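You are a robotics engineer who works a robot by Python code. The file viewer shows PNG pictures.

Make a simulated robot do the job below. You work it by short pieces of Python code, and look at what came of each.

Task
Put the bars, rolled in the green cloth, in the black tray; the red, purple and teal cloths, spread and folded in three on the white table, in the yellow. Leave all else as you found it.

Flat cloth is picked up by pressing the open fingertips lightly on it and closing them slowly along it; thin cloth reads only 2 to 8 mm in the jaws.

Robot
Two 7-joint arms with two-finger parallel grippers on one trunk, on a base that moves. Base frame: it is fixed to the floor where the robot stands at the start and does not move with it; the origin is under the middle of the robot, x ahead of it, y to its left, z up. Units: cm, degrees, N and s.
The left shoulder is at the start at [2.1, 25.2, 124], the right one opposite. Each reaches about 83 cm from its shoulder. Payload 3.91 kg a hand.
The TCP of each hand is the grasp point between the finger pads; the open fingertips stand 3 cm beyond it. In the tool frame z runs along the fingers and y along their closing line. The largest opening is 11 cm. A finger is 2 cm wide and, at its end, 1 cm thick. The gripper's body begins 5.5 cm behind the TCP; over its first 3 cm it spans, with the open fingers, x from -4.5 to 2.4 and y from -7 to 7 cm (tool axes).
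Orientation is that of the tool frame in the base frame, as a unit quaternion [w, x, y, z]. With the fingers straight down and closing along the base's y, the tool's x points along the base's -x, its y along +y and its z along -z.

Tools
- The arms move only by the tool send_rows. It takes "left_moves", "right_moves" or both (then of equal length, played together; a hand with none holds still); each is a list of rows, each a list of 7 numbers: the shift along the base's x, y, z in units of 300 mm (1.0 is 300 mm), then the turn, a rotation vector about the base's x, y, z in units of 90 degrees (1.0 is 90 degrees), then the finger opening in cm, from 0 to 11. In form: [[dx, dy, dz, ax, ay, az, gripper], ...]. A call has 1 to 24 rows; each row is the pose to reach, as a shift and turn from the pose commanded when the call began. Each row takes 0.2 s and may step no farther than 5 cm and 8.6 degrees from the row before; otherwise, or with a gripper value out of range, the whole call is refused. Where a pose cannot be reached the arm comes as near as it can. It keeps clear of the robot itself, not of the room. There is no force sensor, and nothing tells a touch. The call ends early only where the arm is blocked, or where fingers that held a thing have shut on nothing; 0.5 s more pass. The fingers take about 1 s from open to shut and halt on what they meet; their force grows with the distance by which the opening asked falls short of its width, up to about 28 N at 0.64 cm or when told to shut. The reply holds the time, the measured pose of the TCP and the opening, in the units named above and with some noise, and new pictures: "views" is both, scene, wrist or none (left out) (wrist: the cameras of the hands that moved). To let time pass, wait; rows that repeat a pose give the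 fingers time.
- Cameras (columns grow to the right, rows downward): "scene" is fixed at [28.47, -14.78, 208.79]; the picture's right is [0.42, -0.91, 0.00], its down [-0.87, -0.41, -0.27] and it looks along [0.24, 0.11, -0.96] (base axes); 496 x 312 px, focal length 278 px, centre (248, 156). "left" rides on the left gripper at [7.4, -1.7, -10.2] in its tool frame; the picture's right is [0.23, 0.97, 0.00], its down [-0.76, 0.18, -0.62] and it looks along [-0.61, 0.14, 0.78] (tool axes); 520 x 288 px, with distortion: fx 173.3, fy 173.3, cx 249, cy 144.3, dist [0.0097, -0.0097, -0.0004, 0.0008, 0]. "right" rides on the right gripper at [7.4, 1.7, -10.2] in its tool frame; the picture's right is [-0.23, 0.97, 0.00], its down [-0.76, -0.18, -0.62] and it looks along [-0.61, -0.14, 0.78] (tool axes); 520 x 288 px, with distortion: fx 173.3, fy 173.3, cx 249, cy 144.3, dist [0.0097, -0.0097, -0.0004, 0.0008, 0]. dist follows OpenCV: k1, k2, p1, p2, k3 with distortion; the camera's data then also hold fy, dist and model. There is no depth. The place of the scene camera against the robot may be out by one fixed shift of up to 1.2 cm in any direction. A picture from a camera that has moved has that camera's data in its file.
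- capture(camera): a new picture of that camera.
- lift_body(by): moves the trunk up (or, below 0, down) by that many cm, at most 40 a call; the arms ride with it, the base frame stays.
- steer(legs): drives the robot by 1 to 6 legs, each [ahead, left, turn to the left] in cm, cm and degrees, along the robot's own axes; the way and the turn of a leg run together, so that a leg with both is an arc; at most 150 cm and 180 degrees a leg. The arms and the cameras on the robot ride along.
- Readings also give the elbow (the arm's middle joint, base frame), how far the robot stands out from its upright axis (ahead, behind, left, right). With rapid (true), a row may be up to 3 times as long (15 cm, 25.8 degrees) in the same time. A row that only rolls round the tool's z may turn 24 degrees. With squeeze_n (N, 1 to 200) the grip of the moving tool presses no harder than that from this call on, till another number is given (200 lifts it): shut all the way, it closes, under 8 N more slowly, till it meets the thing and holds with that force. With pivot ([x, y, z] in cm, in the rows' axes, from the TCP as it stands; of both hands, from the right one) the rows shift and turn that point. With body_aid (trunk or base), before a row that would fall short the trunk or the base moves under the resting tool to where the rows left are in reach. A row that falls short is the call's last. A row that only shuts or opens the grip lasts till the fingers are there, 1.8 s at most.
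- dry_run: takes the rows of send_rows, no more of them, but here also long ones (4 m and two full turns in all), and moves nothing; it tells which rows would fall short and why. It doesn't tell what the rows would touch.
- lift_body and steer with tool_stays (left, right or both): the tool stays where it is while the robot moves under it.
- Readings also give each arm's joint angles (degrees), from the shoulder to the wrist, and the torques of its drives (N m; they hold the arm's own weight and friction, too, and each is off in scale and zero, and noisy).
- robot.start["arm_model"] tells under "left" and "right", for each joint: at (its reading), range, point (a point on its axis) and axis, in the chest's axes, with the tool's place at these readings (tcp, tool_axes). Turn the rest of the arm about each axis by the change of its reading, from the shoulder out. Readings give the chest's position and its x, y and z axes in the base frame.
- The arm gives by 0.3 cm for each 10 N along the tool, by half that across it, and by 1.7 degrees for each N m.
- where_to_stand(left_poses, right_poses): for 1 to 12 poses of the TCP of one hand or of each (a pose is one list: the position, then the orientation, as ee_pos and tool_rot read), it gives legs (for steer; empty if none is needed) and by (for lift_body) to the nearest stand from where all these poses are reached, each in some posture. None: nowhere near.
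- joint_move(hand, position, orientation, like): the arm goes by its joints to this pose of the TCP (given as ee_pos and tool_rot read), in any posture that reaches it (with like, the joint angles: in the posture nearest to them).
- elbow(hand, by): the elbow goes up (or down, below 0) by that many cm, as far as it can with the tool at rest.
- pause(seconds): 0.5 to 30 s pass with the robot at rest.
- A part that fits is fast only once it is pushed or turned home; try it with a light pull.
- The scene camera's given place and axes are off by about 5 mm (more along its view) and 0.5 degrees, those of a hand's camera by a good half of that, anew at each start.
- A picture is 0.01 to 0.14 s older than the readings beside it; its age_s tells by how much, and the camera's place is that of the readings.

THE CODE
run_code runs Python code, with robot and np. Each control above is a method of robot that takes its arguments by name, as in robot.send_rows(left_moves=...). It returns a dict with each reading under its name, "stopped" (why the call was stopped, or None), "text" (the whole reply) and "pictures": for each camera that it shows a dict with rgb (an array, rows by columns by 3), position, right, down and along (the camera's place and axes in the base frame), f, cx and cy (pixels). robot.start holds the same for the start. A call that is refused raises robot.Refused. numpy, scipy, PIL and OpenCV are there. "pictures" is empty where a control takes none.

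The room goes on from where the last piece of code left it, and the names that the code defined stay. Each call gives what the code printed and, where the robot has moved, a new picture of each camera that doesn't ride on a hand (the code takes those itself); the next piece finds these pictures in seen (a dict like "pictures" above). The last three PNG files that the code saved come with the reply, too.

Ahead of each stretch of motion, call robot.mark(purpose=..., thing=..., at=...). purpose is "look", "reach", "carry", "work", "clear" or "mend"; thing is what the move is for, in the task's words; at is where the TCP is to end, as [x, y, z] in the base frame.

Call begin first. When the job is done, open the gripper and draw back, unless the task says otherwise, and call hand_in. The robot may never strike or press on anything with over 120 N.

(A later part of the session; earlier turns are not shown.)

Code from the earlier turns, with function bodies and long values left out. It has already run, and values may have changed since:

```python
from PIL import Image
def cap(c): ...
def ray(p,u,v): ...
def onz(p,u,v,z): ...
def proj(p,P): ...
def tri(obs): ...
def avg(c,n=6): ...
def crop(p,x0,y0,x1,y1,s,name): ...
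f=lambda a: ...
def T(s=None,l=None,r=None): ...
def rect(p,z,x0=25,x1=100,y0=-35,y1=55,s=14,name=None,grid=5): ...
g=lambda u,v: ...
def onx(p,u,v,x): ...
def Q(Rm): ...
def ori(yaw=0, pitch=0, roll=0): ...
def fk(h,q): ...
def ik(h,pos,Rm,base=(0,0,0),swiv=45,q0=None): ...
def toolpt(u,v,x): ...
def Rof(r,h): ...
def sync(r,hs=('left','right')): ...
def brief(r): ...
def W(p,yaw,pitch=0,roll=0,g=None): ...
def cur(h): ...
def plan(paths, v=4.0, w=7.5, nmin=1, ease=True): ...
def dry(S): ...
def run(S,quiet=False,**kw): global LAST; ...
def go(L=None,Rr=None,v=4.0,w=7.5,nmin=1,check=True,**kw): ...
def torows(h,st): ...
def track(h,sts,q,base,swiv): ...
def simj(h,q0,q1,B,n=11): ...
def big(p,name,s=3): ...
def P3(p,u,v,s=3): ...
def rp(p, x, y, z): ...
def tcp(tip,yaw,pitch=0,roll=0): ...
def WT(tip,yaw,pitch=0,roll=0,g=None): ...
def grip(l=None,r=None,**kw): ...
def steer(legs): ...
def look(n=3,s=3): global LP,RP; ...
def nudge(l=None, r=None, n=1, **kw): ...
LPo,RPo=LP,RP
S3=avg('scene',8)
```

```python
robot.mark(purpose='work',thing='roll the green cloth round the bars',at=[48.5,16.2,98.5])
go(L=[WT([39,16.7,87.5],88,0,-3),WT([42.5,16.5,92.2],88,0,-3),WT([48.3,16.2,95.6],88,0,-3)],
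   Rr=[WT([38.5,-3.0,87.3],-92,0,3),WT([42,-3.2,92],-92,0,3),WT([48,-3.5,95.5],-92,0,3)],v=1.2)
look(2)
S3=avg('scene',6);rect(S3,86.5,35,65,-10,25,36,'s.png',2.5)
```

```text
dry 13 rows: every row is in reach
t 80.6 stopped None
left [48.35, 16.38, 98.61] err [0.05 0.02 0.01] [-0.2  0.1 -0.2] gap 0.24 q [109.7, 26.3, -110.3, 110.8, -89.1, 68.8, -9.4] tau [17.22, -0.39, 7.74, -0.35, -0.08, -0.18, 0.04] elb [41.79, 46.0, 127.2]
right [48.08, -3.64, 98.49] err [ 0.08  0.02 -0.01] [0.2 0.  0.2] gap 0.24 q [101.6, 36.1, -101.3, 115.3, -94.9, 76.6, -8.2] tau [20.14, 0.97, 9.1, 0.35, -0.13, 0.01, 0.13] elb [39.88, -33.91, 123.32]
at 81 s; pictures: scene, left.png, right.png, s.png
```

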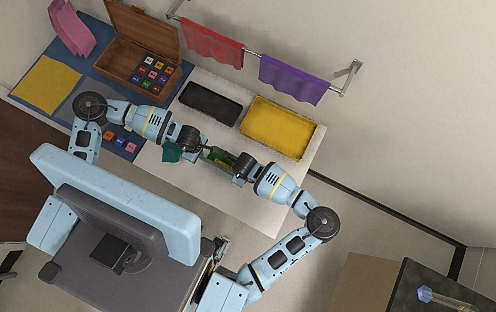

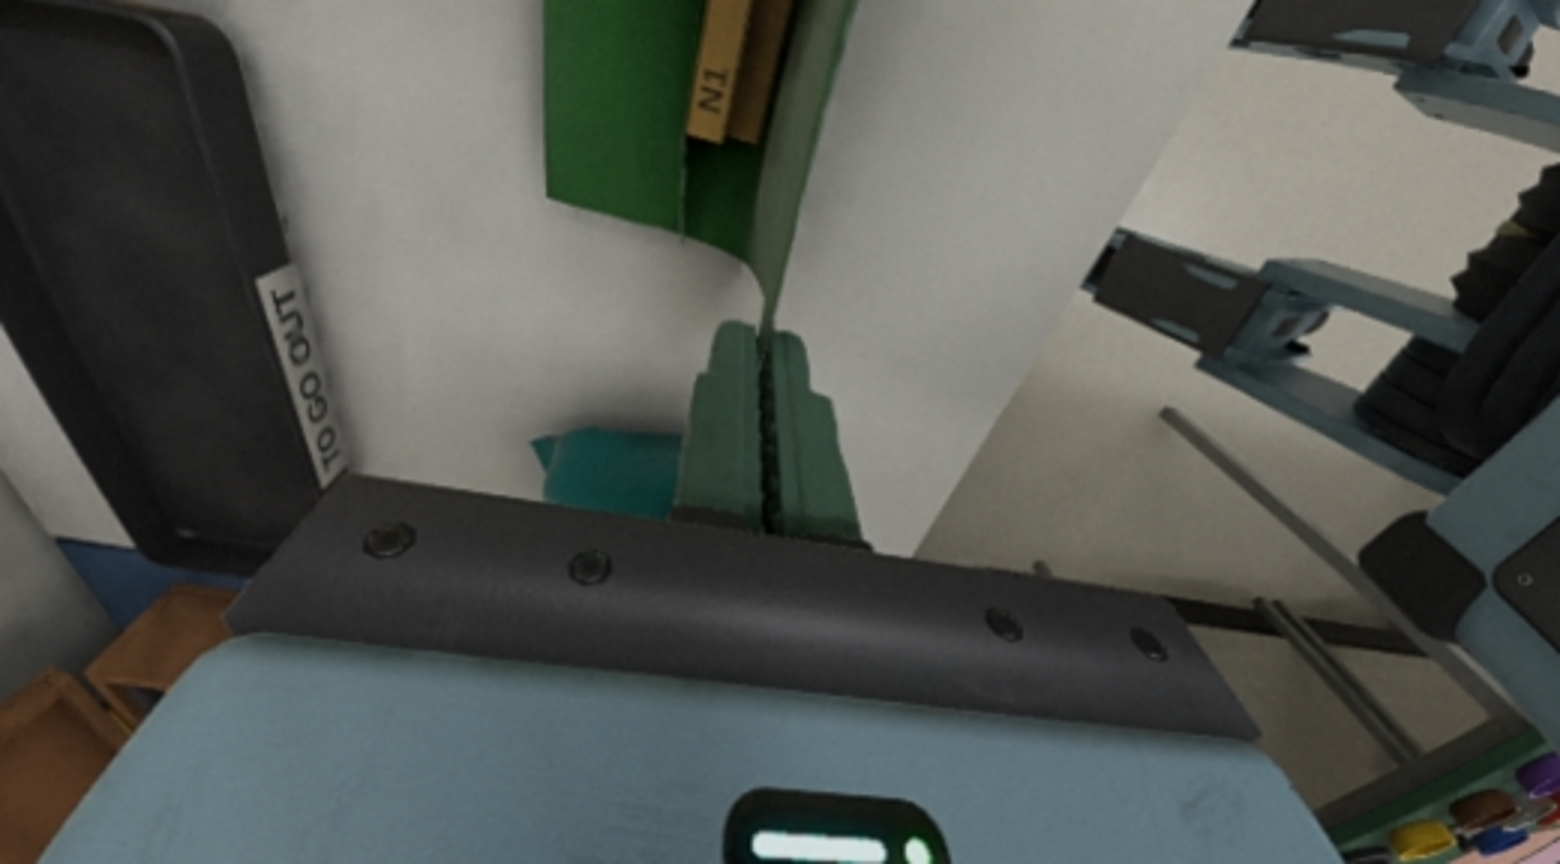

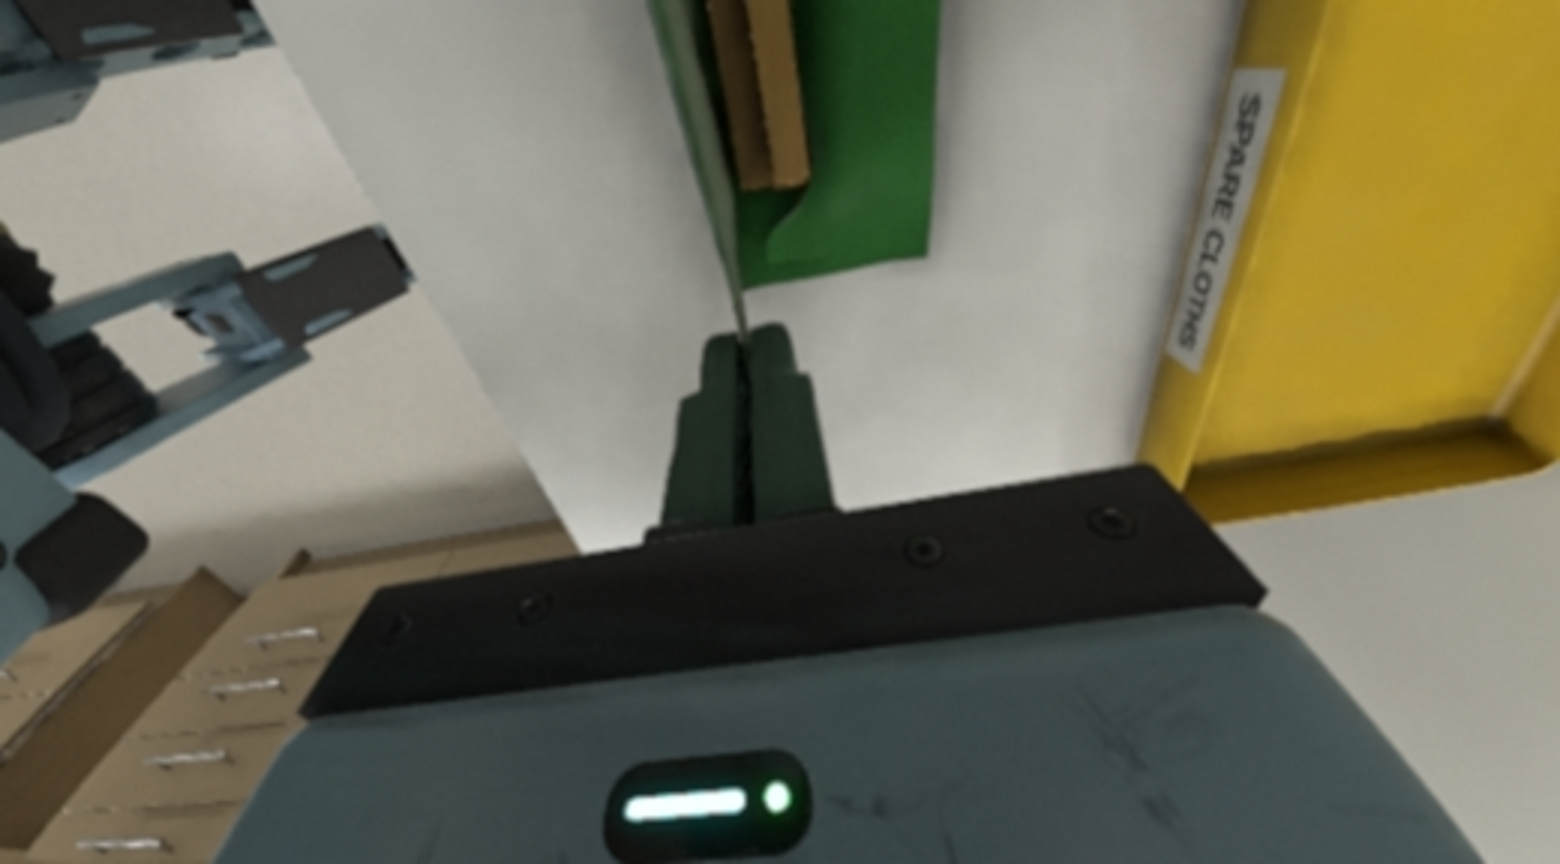

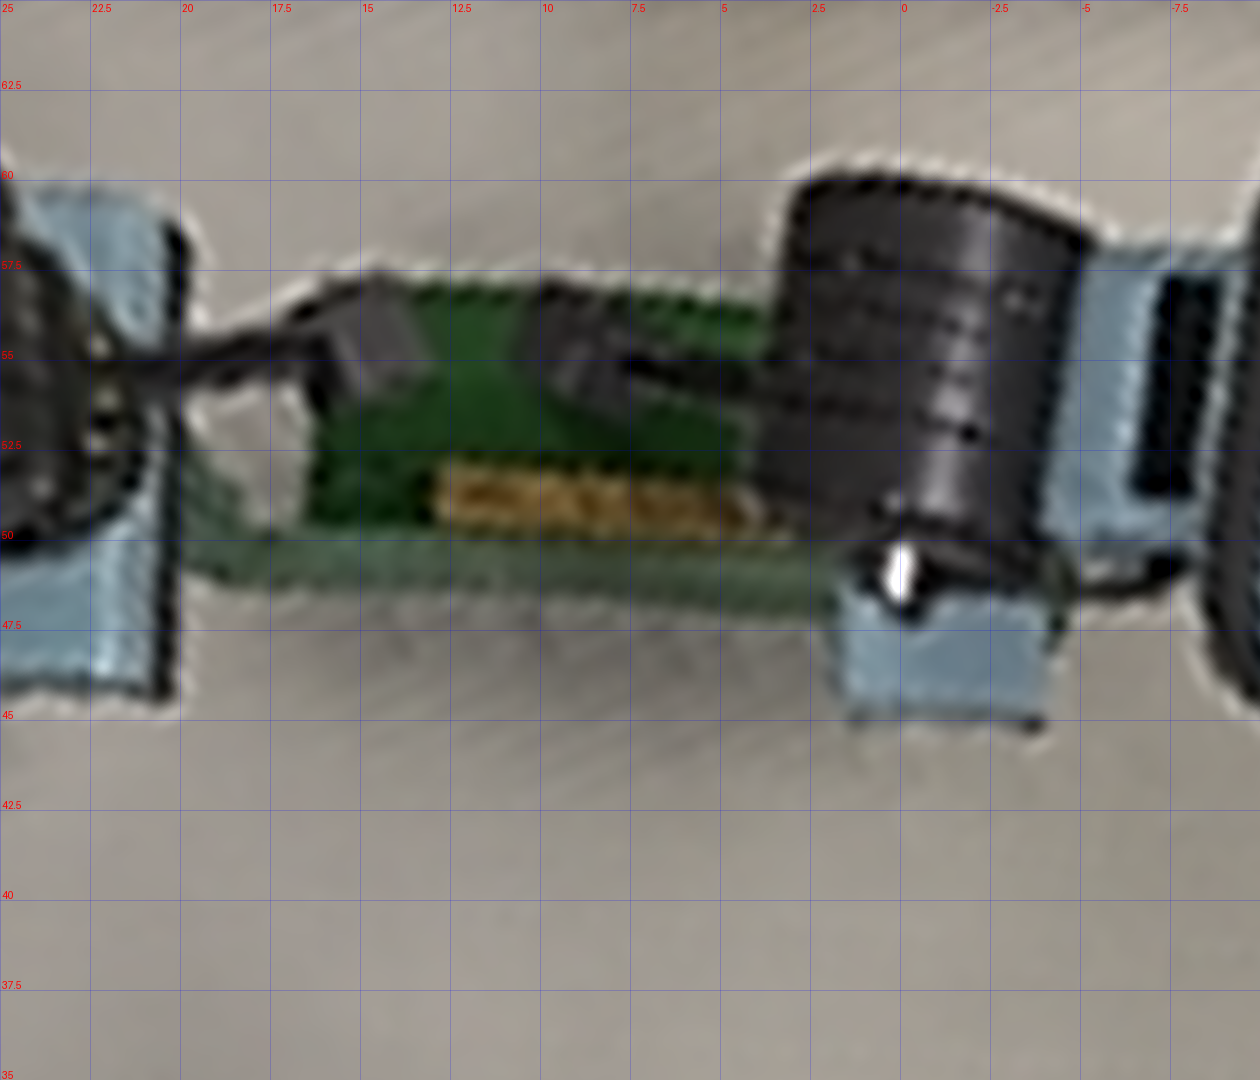

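```python
robot.mark(purpose='mend',thing='the flap of the green cloth, which slipped off the bars',at=[38.4,16.8,89])
go(L=[WT([42.8,16.5,92],88,0,-3),WT([39.4,16.7,87.8],88,4,-3),WT([38.7,16.7,86.2],88,8,-3)],
   Rr=[WT([42.3,-3.2,91.8],-92,0,3),WT([38.9,-3.0,87.6],-92,4,3),WT([38.2,-3.0,86],-92,8,3)],v=2,quiet=True)
grip(l=3,r=3,quiet=True)
go(L=[WT([38.2,16.7,89.5],88,5,-3,4),WT([45,16,91],88,0,-3,5),WT([52.3,15,90],88,0,-3,6)],
   Rr=[WT([37.7,-3.0,89.3],-92,5,3,4),WT([44.5,-3.6,90.8],-92,0,3,5),WT([51.6,-4.4,89.8],-92,0,3,6)],v=3)
look(2)
S3=avg('scene',6);rect(S3,85.5,30,65,-10,25,32,'s.png',2.5)
```

```text
dry 8 rows: every row is in reach
dry 7 rows: every row is in reach
t 85.6 stopped None
left [52.35, 15.12, 92.97] err [ 0.05 -0.04 -0.03] [-0.  -0.  -0.2] gap 5.84 q [104.4, 20.8, -113.6, 98.2, -90.8, 64.2, -15.4] tau [18.49, 0.43, 7.63, -0.26, -0.02, -0.28, 0.06] elb [43.1, 43.01, 124.0]
right [51.68, -4.55, 92.8] err [0.08 0.01 0.  ] [-0.2  0.   0.1] gap 5.84 q [97.0, 34.0, -104.5, 105.2, -98.3, 71.7, -15.1] tau [20.59, 0.87, 8.95, 0.94, -0.15, -0.11, 0.14] elb [40.41, -32.89, 120.5]
at 86 s; pictures: scene, left.png, right.png, s.png
```

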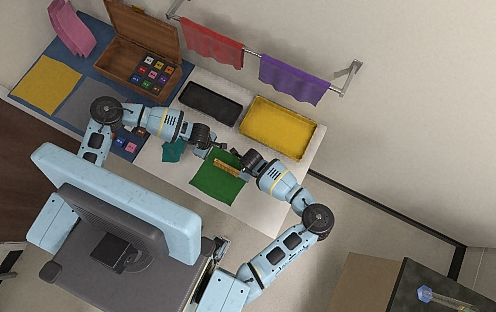

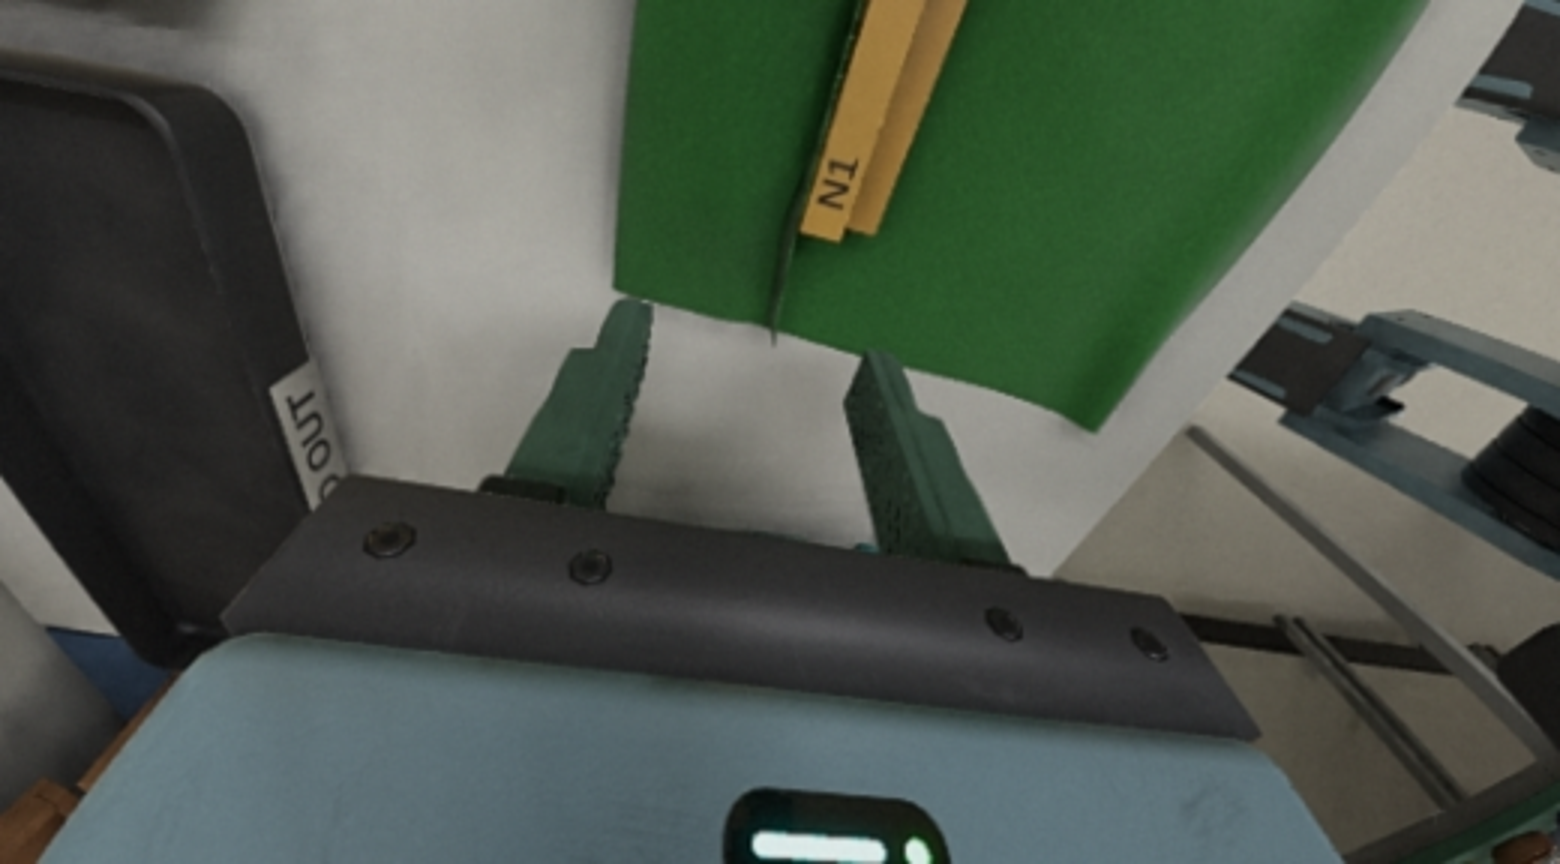

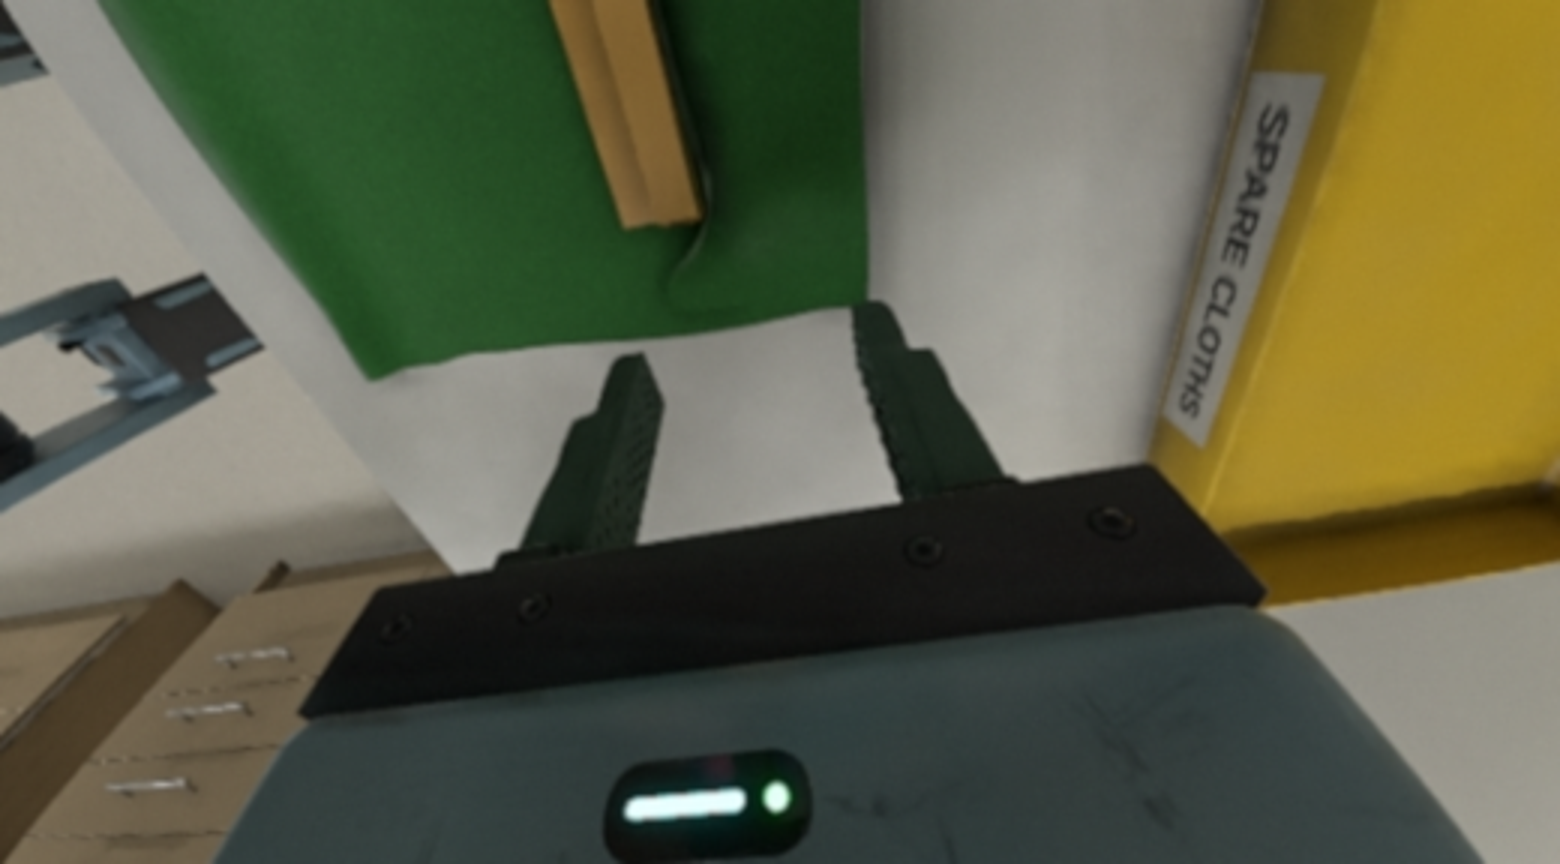

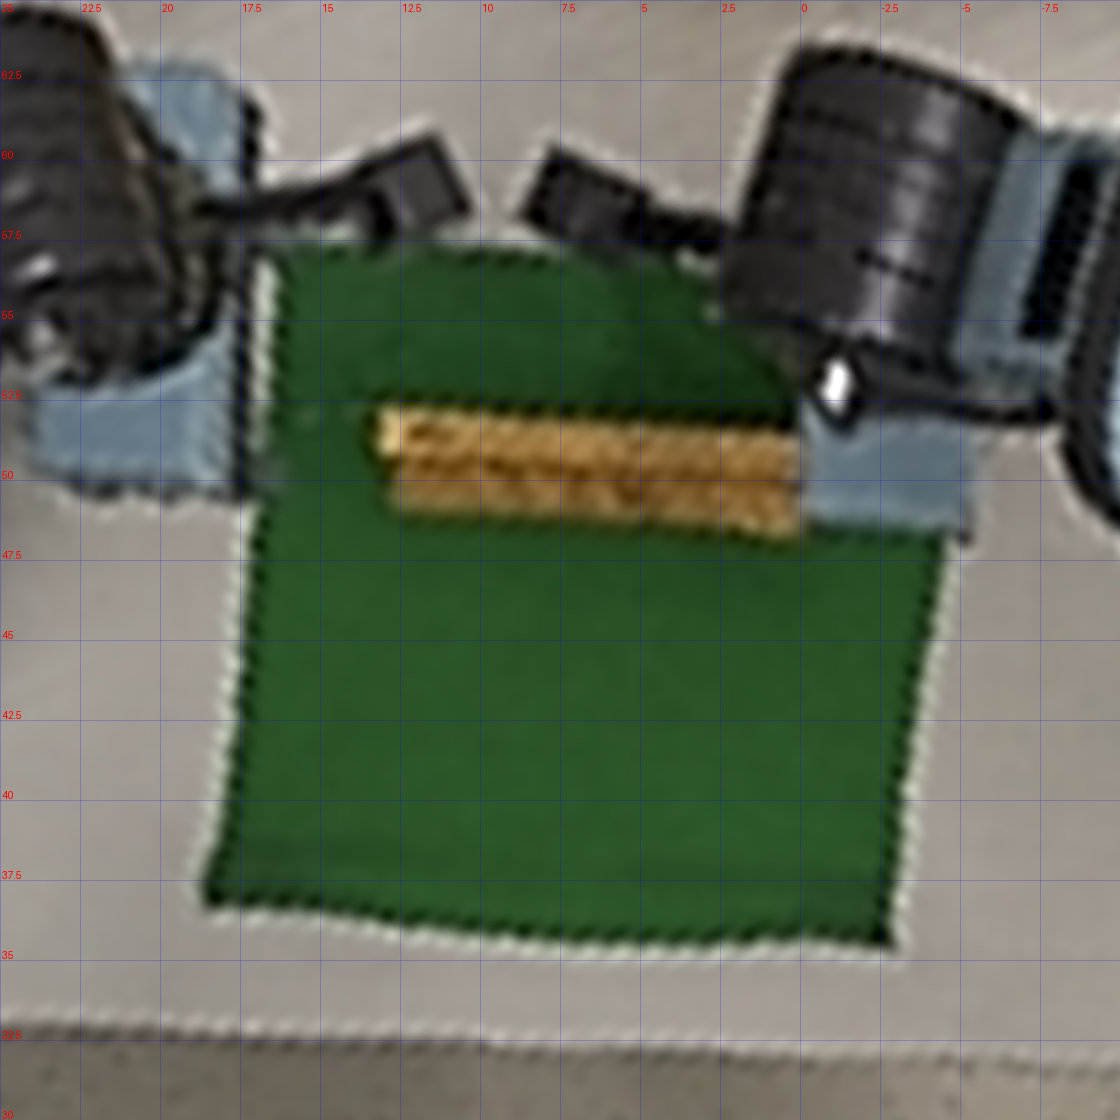

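```python
for z in(85.3,86,87):print('L',z,[onz(*P3(LP,*a),z).round(1) for a in[(773,345),(782,275),(800,200),(614,288),(757,323),(875,236)]])
for z in(85,85.7,86.7):print('R',z,[onz(*P3(RP,*a),z).round(1) for a in[(668,300),(680,268),(705,230),(868,300),(623,228)]])
crop(LP,190,0,330,130,8,'left.png');crop(RP,170,0,310,130,8,'right.png')
```

```text
L 85.3 [array([51. , 16.7, 85.3]), array([51.2, 14. , 85.3]), array([51.2, 11.5, 85.3]), array([57.1, 15.6, 85.3]), array([51.7, 16. , 85.3]), array([48.4, 12.1, 85.3])]
L 86 [array([51.1, 16.4, 86. ]), array([51.3, 13.8, 86. ]), array([51.3, 11.4, 86. ]), array([56.9, 15.3, 86. ]), array([51.8, 15.7, 86. ]), array([48.6, 12. , 86. ])]
L 87 [array([51.2, 16. , 87. ]), array([51.5, 13.5, 87. ]), array([51.5, 11.2, 87. ]), array([56.8, 14.9, 87. ]), array([51.9, 15.3, 87. ]), array([48.9, 11.8, 87. ])]
R 85 [array([48.7, -4. , 85. ]), array([49.5, -3. , 85. ]), array([50.8, -2. , 85. ]), array([55.8, -5.9, 85. ]), array([48.1, -1.3, 85. ])]
R 85.7 [array([48.9, -3.8, 85.7]), array([49.7, -2.8, 85.7]), array([50.9, -1.9, 85.7]), array([55.7, -5.6, 85.7]), array([48.3, -1.1, 85.7])]
R 86.7 [array([49.2, -3.5, 86.7]), array([49.9, -2.6, 86.7]), array([51. , -1.6, 86.7]), array([55.6, -5.1, 86.7]), array([48.6, -0.9, 86.7])]
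at 86 s; pictures: left.png, right.png
```

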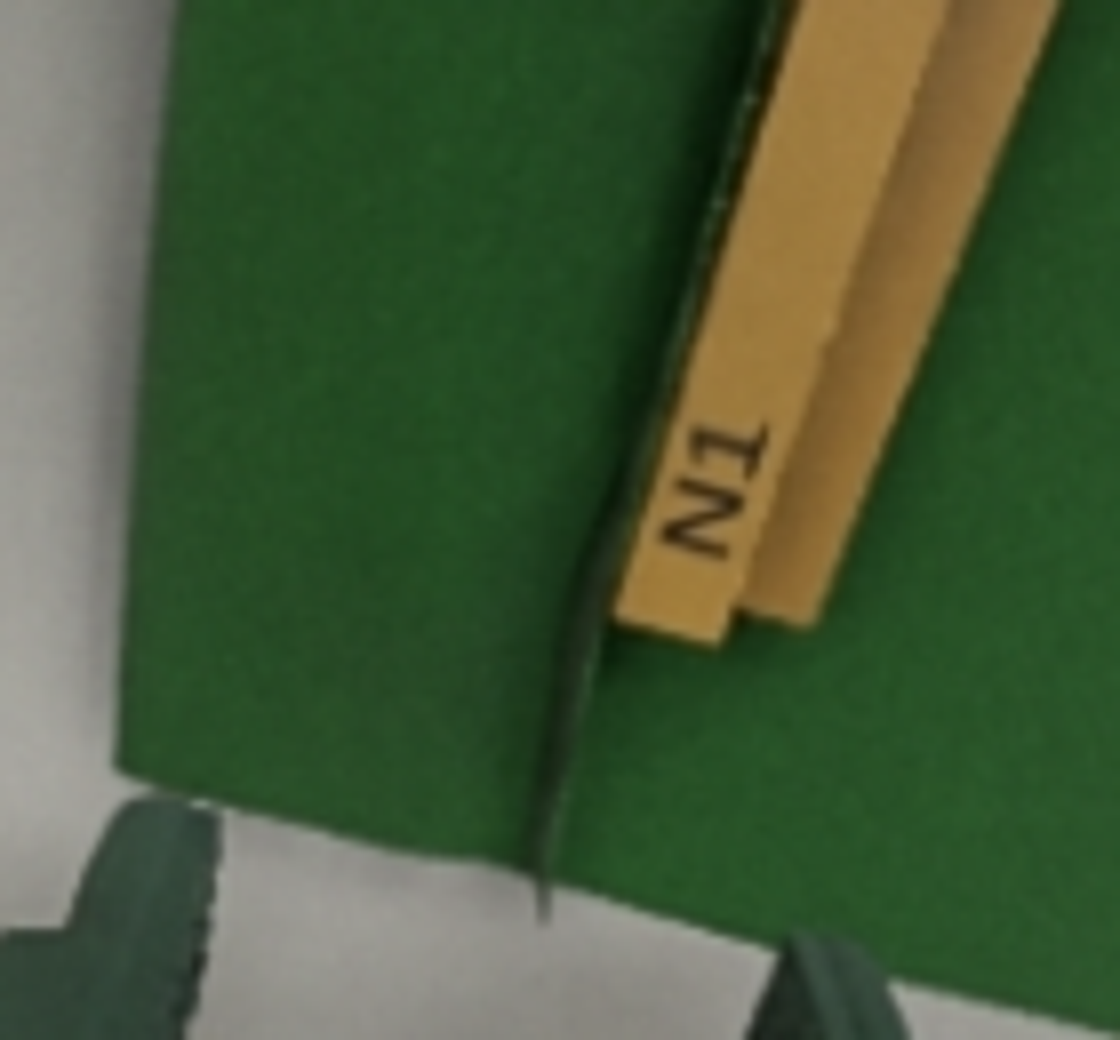

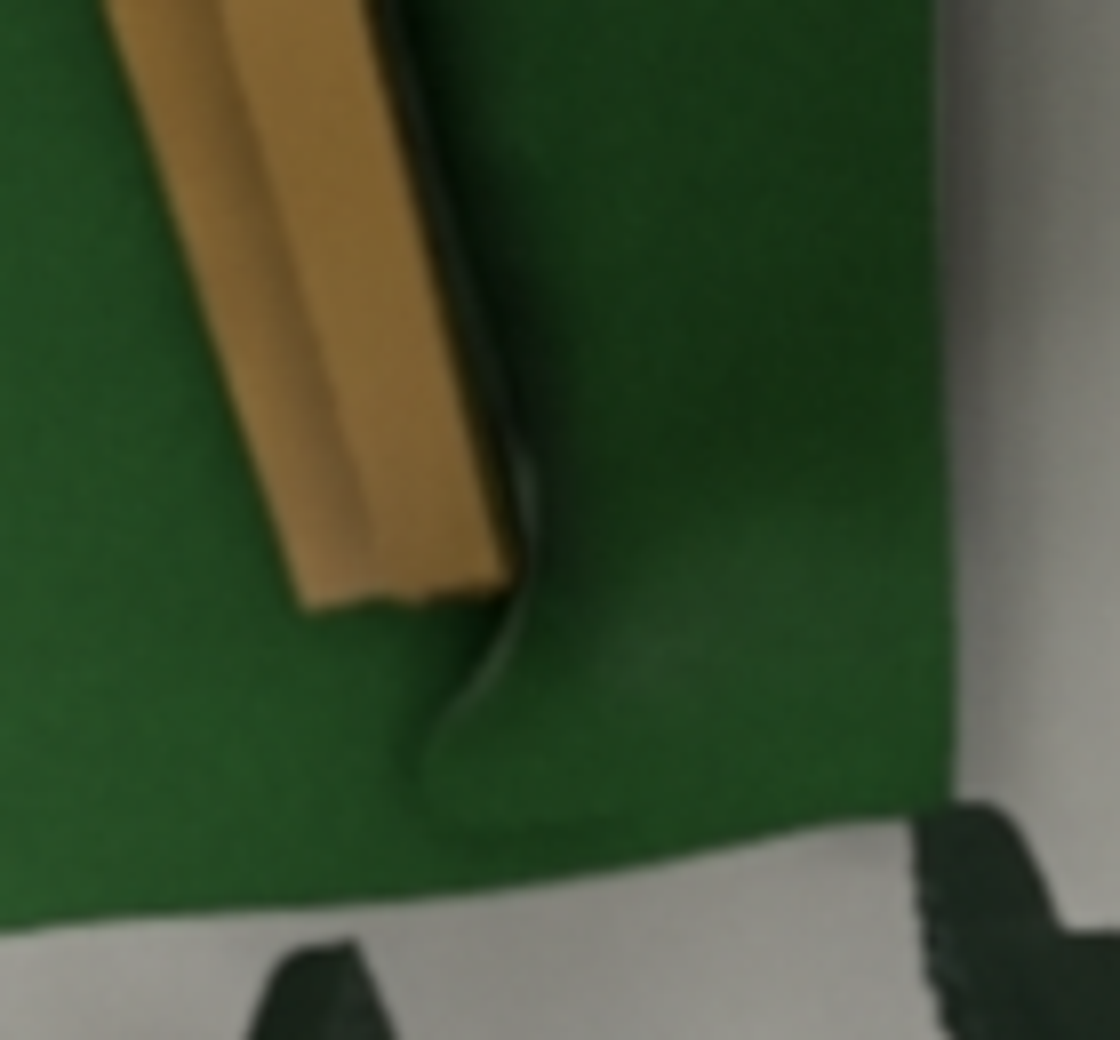

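```python
robot.mark(purpose='mend',thing='the flap of the green cloth',at=[51.4,15,88.4])
go(L=[WT([51.5,14.8,88.5],88,0,-7,3.6),WT([51.4,14.7,85.45],88,0,-7,3.2)],Rr=[WT([50.3,-3.2,88.3],-92,0,7,4.8),WT([50.2,-3.1,84.95],-92,0,7,4.8)],v=1.2)
look(2);Image.open('right.png').save('s.png')
nudge(l=(0,0,0.02,0),r=(.6,0,0,0),n=10)
look(2)
```

```text
dry 5 rows: every row is in reach
t 87.2 stopped None
left [51.49, 15.04, 88.39] err [ 0.09 -0.03 -0.04] [ 0.  -0.1 -0.2] gap 3.29 q [98.7, 21.8, -114.9, 97.4, -95.5, 57.8, -15.4] tau [18.77, -0.32, 7.6, 0.01, 0.04, -0.29, 0.0] elb [42.71, 43.59, 120.79]
right [50.26, -3.43, 87.97] err [0.06 0.04 0.04] [-0.1 -0.   0. ] gap 4.83 q [91.3, 33.6, -106.5, 104.2, -103.1, 64.1, -14.1] tau [20.08, 1.43, 8.27, 1.48, -0.07, 0.07, 0.12] elb [39.9, -32.69, 117.71]
t 91.6 stopped None
left [51.38, 15.09, 88.43] err [-0.02  0.02 -0.02] [ 0.  -0.1 -0.2] gap 0.17 q [98.7, 21.9, -115.0, 97.7, -95.7, 57.8, -15.1] tau [18.23, -0.07, 7.68, -0.04, 0.05, -0.28, 0.01] elb [42.72, 43.7, 120.91]
right [50.81, -3.46, 87.96] err [0.01 0.01 0.03] [-0.2  0.   0.1] gap 0.17 q [91.2, 33.3, -106.2, 102.9, -102.5, 64.2, -15.3] tau [19.14, 0.4, 8.18, 1.22, 0.0, 0.04, 0.01] elb [40.0, -32.51, 117.59]
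at 92 s; pictures: scene, s.png, left.png, right.png
```

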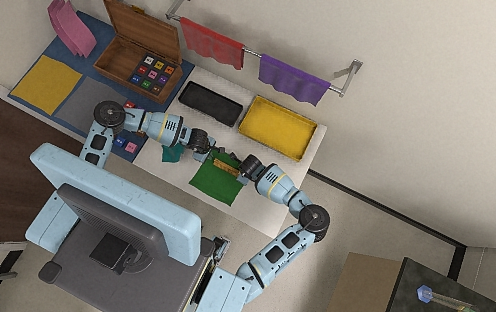

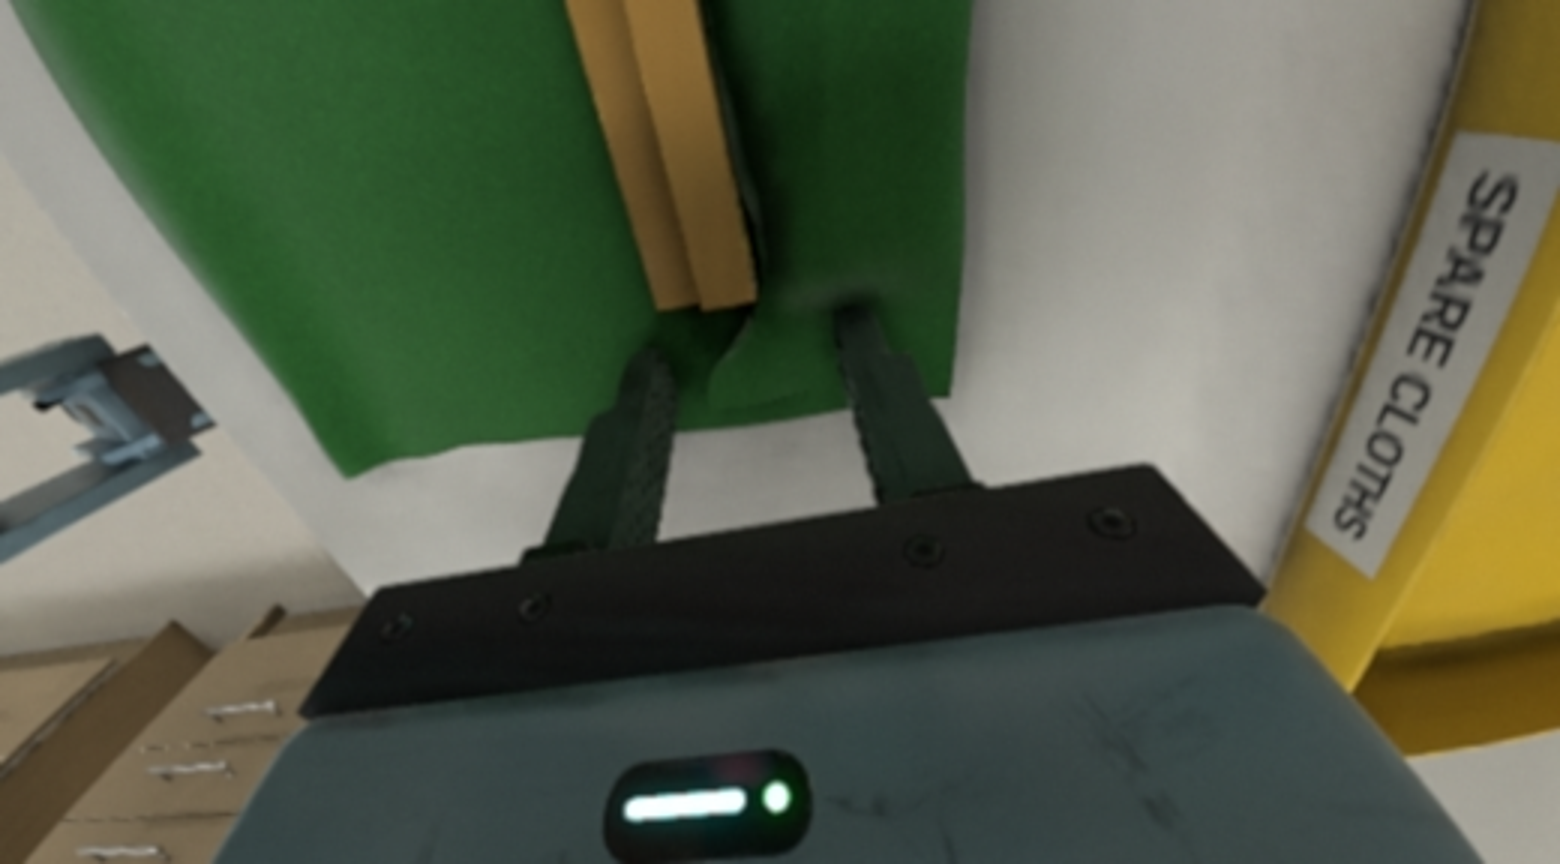

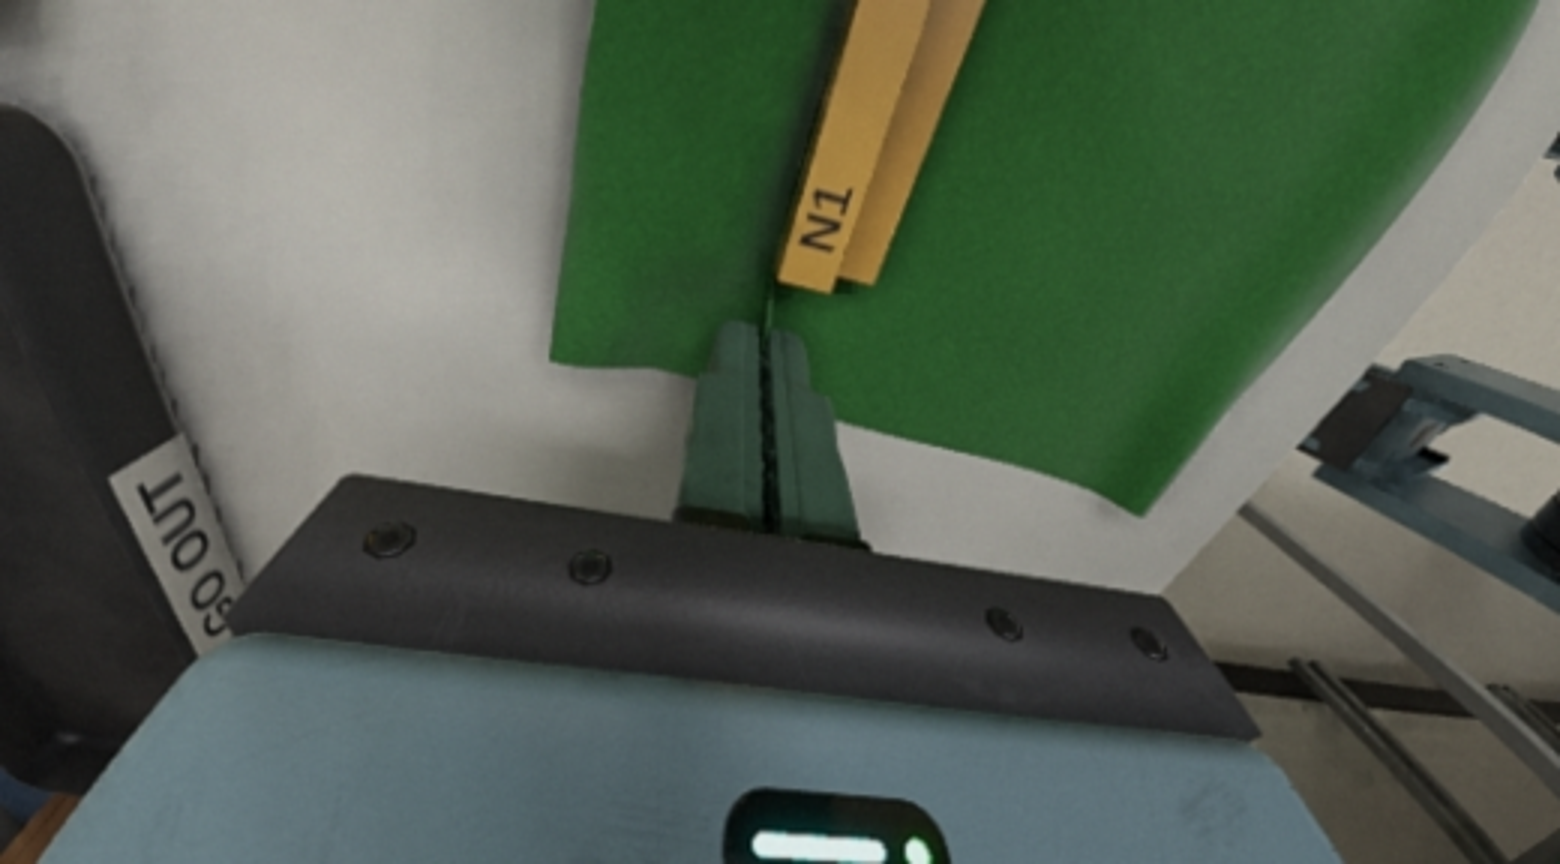

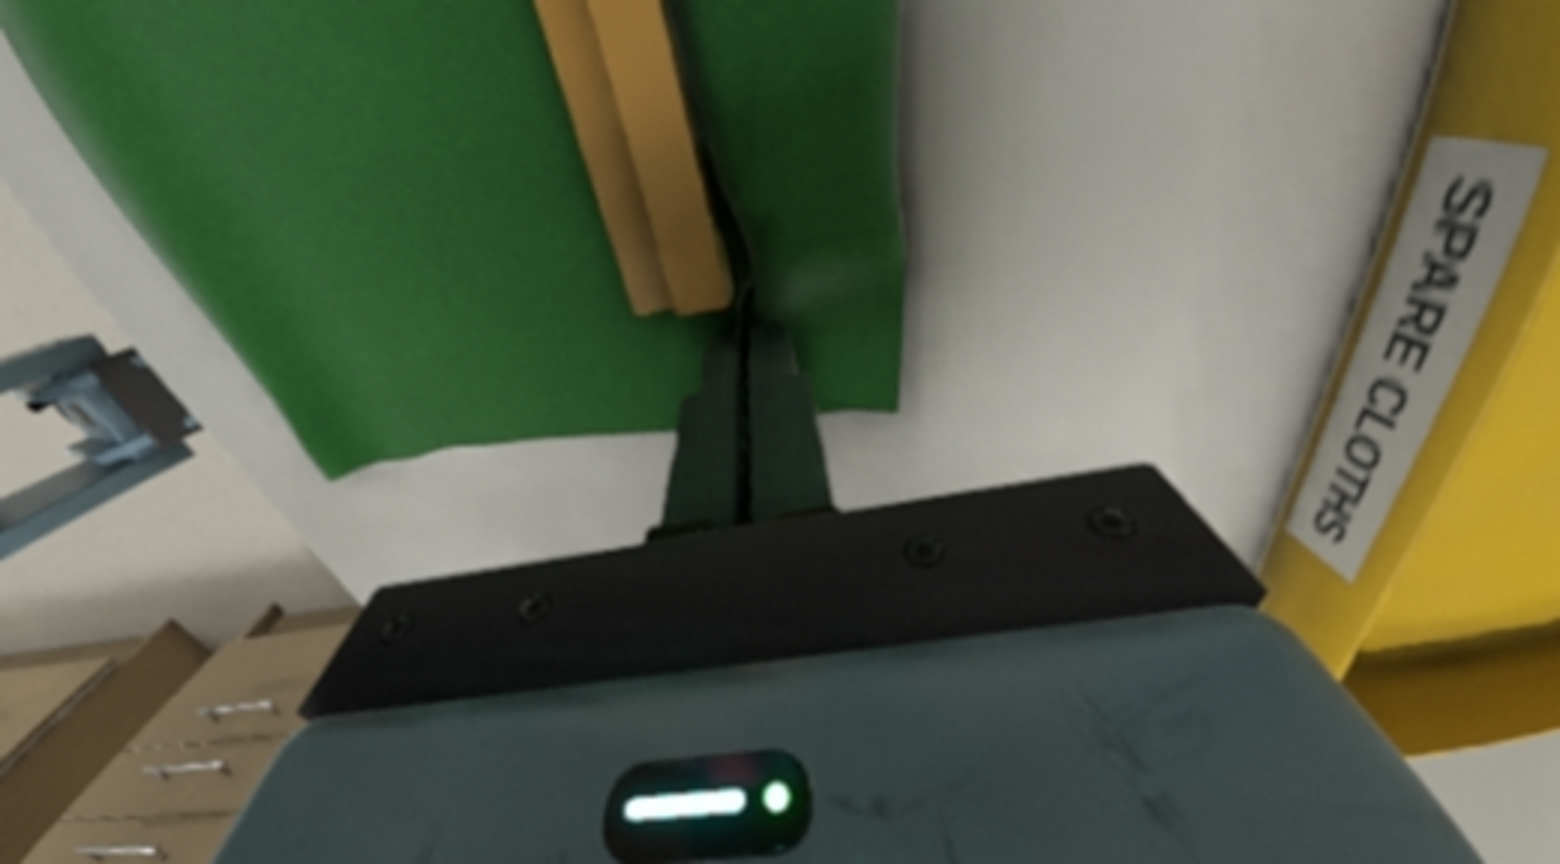

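```python
robot.mark(purpose='work',thing='roll the edge of the green cloth over the bars',at=[53,15.4,96.5])
go(L=[WT([52.3,14.7,89],88,0,-7),WT([53,14.7,93.3],88,0,-7)],Rr=[WT([51.8,-3.1,88.6],-92,0,7),WT([52.5,-3.2,92.9],-92,0,7)],v=1.2)
look(2)
```

```text
dry 7 rows: every row is in reach
t 93.4 stopped None
left [53.06, 15.12, 96.27] err [ 0.06  0.05 -0.01] [ 0.2 -0.2 -0.2] gap 0.17 q [105.7, 23.9, -109.8, 99.6, -88.0, 64.7, -18.1] tau [18.57, -0.61, 8.17, -0.89, 0.13, -0.17, 0.05] elb [42.5, 44.7, 125.01]
right [52.53, -3.61, 95.86] err [ 0.03 -0.04 -0.02] [-0.1 -0.   0.1] gap 0.17 q [99.1, 34.8, -102.2, 105.0, -93.8, 70.7, -17.4] tau [21.85, 0.96, 9.6, 0.55, 0.02, 0.07, 0.11] elb [40.2, -33.2, 121.8]
at 95 s; pictures: scene, left.png, right.png
```

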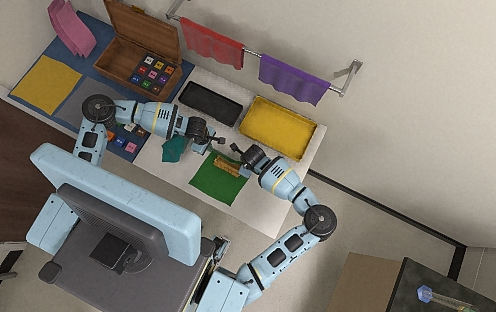

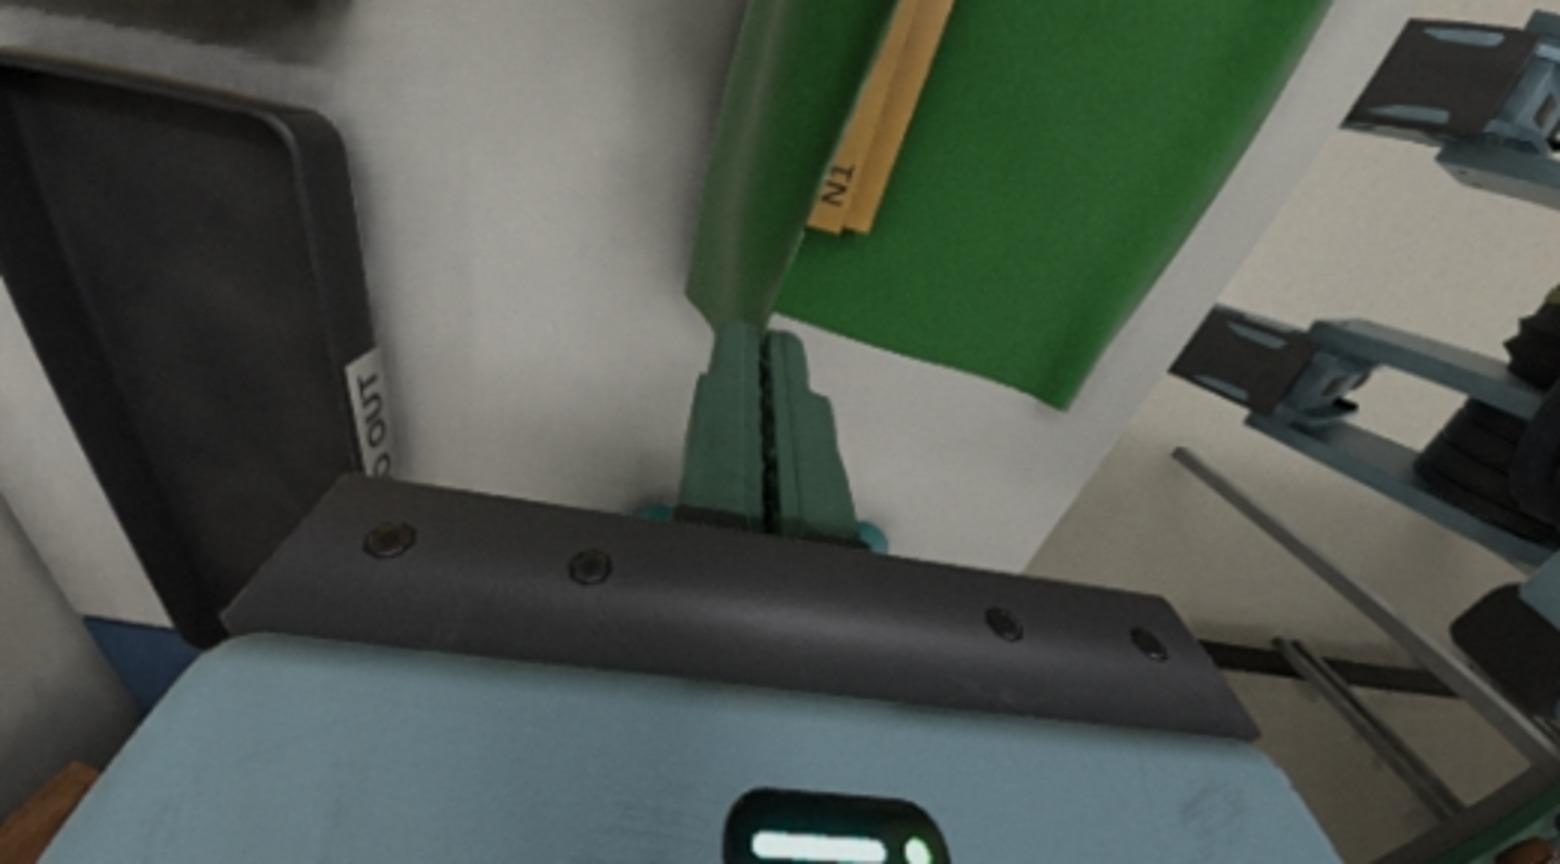

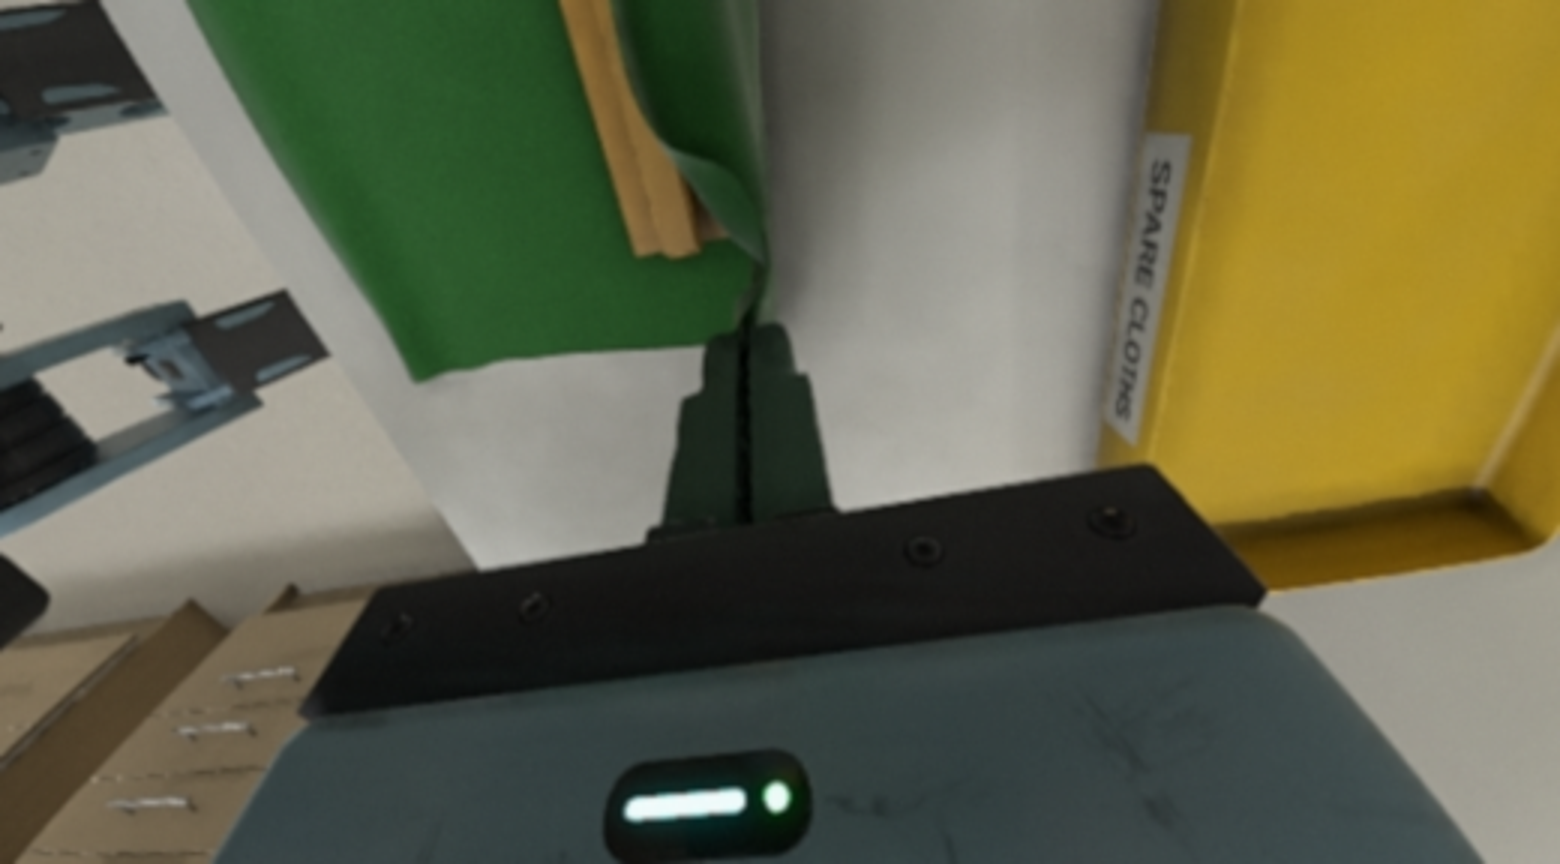

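```python
S3=avg('scene',6);rect(S3,86,30,65,-10,25,32,'s.png',2.5)
go(L=[WT([50.8,15.0,92.6],88,8,-7),WT([47.8,15.3,89.8],88,20,-7),WT([46.3,15.4,86.9],88,30,-7)],
   Rr=[WT([50.3,-3.4,92.2],-92,8,7),WT([47.3,-3.3,89.4],-92,20,7),WT([45.8,-3.2,86.6],-92,30,7)],v=1.1,w=4)
look(2)
```

```text
dry 11 rows: every row is in reach
t 102.0 stopped None
left [44.81, 15.7, 89.46] err [ 0.01 -0.02 -0.02] [ 0.2 -0.  -0.2] gap 0.17 q [98.1, 22.4, -123.8, 126.4, -147.9, 72.9, 32.1] tau [15.68, -0.44, 6.4, 1.91, -0.38, 0.13, 0.02] elb [42.48, 44.21, 120.01]
right [44.33, -3.55, 89.16] err [ 0.03 -0.03 -0.02] [ 0.1 -0.   0.3] gap 0.17 q [87.2, 37.3, -114.7, 131.2, -154.3, 76.0, 23.6] tau [15.77, 1.34, 7.16, 3.1, -0.53, 0.01, 0.12] elb [38.22, -34.6, 115.51]
at 102 s; pictures: scene, s.png, left.png, right.png
```

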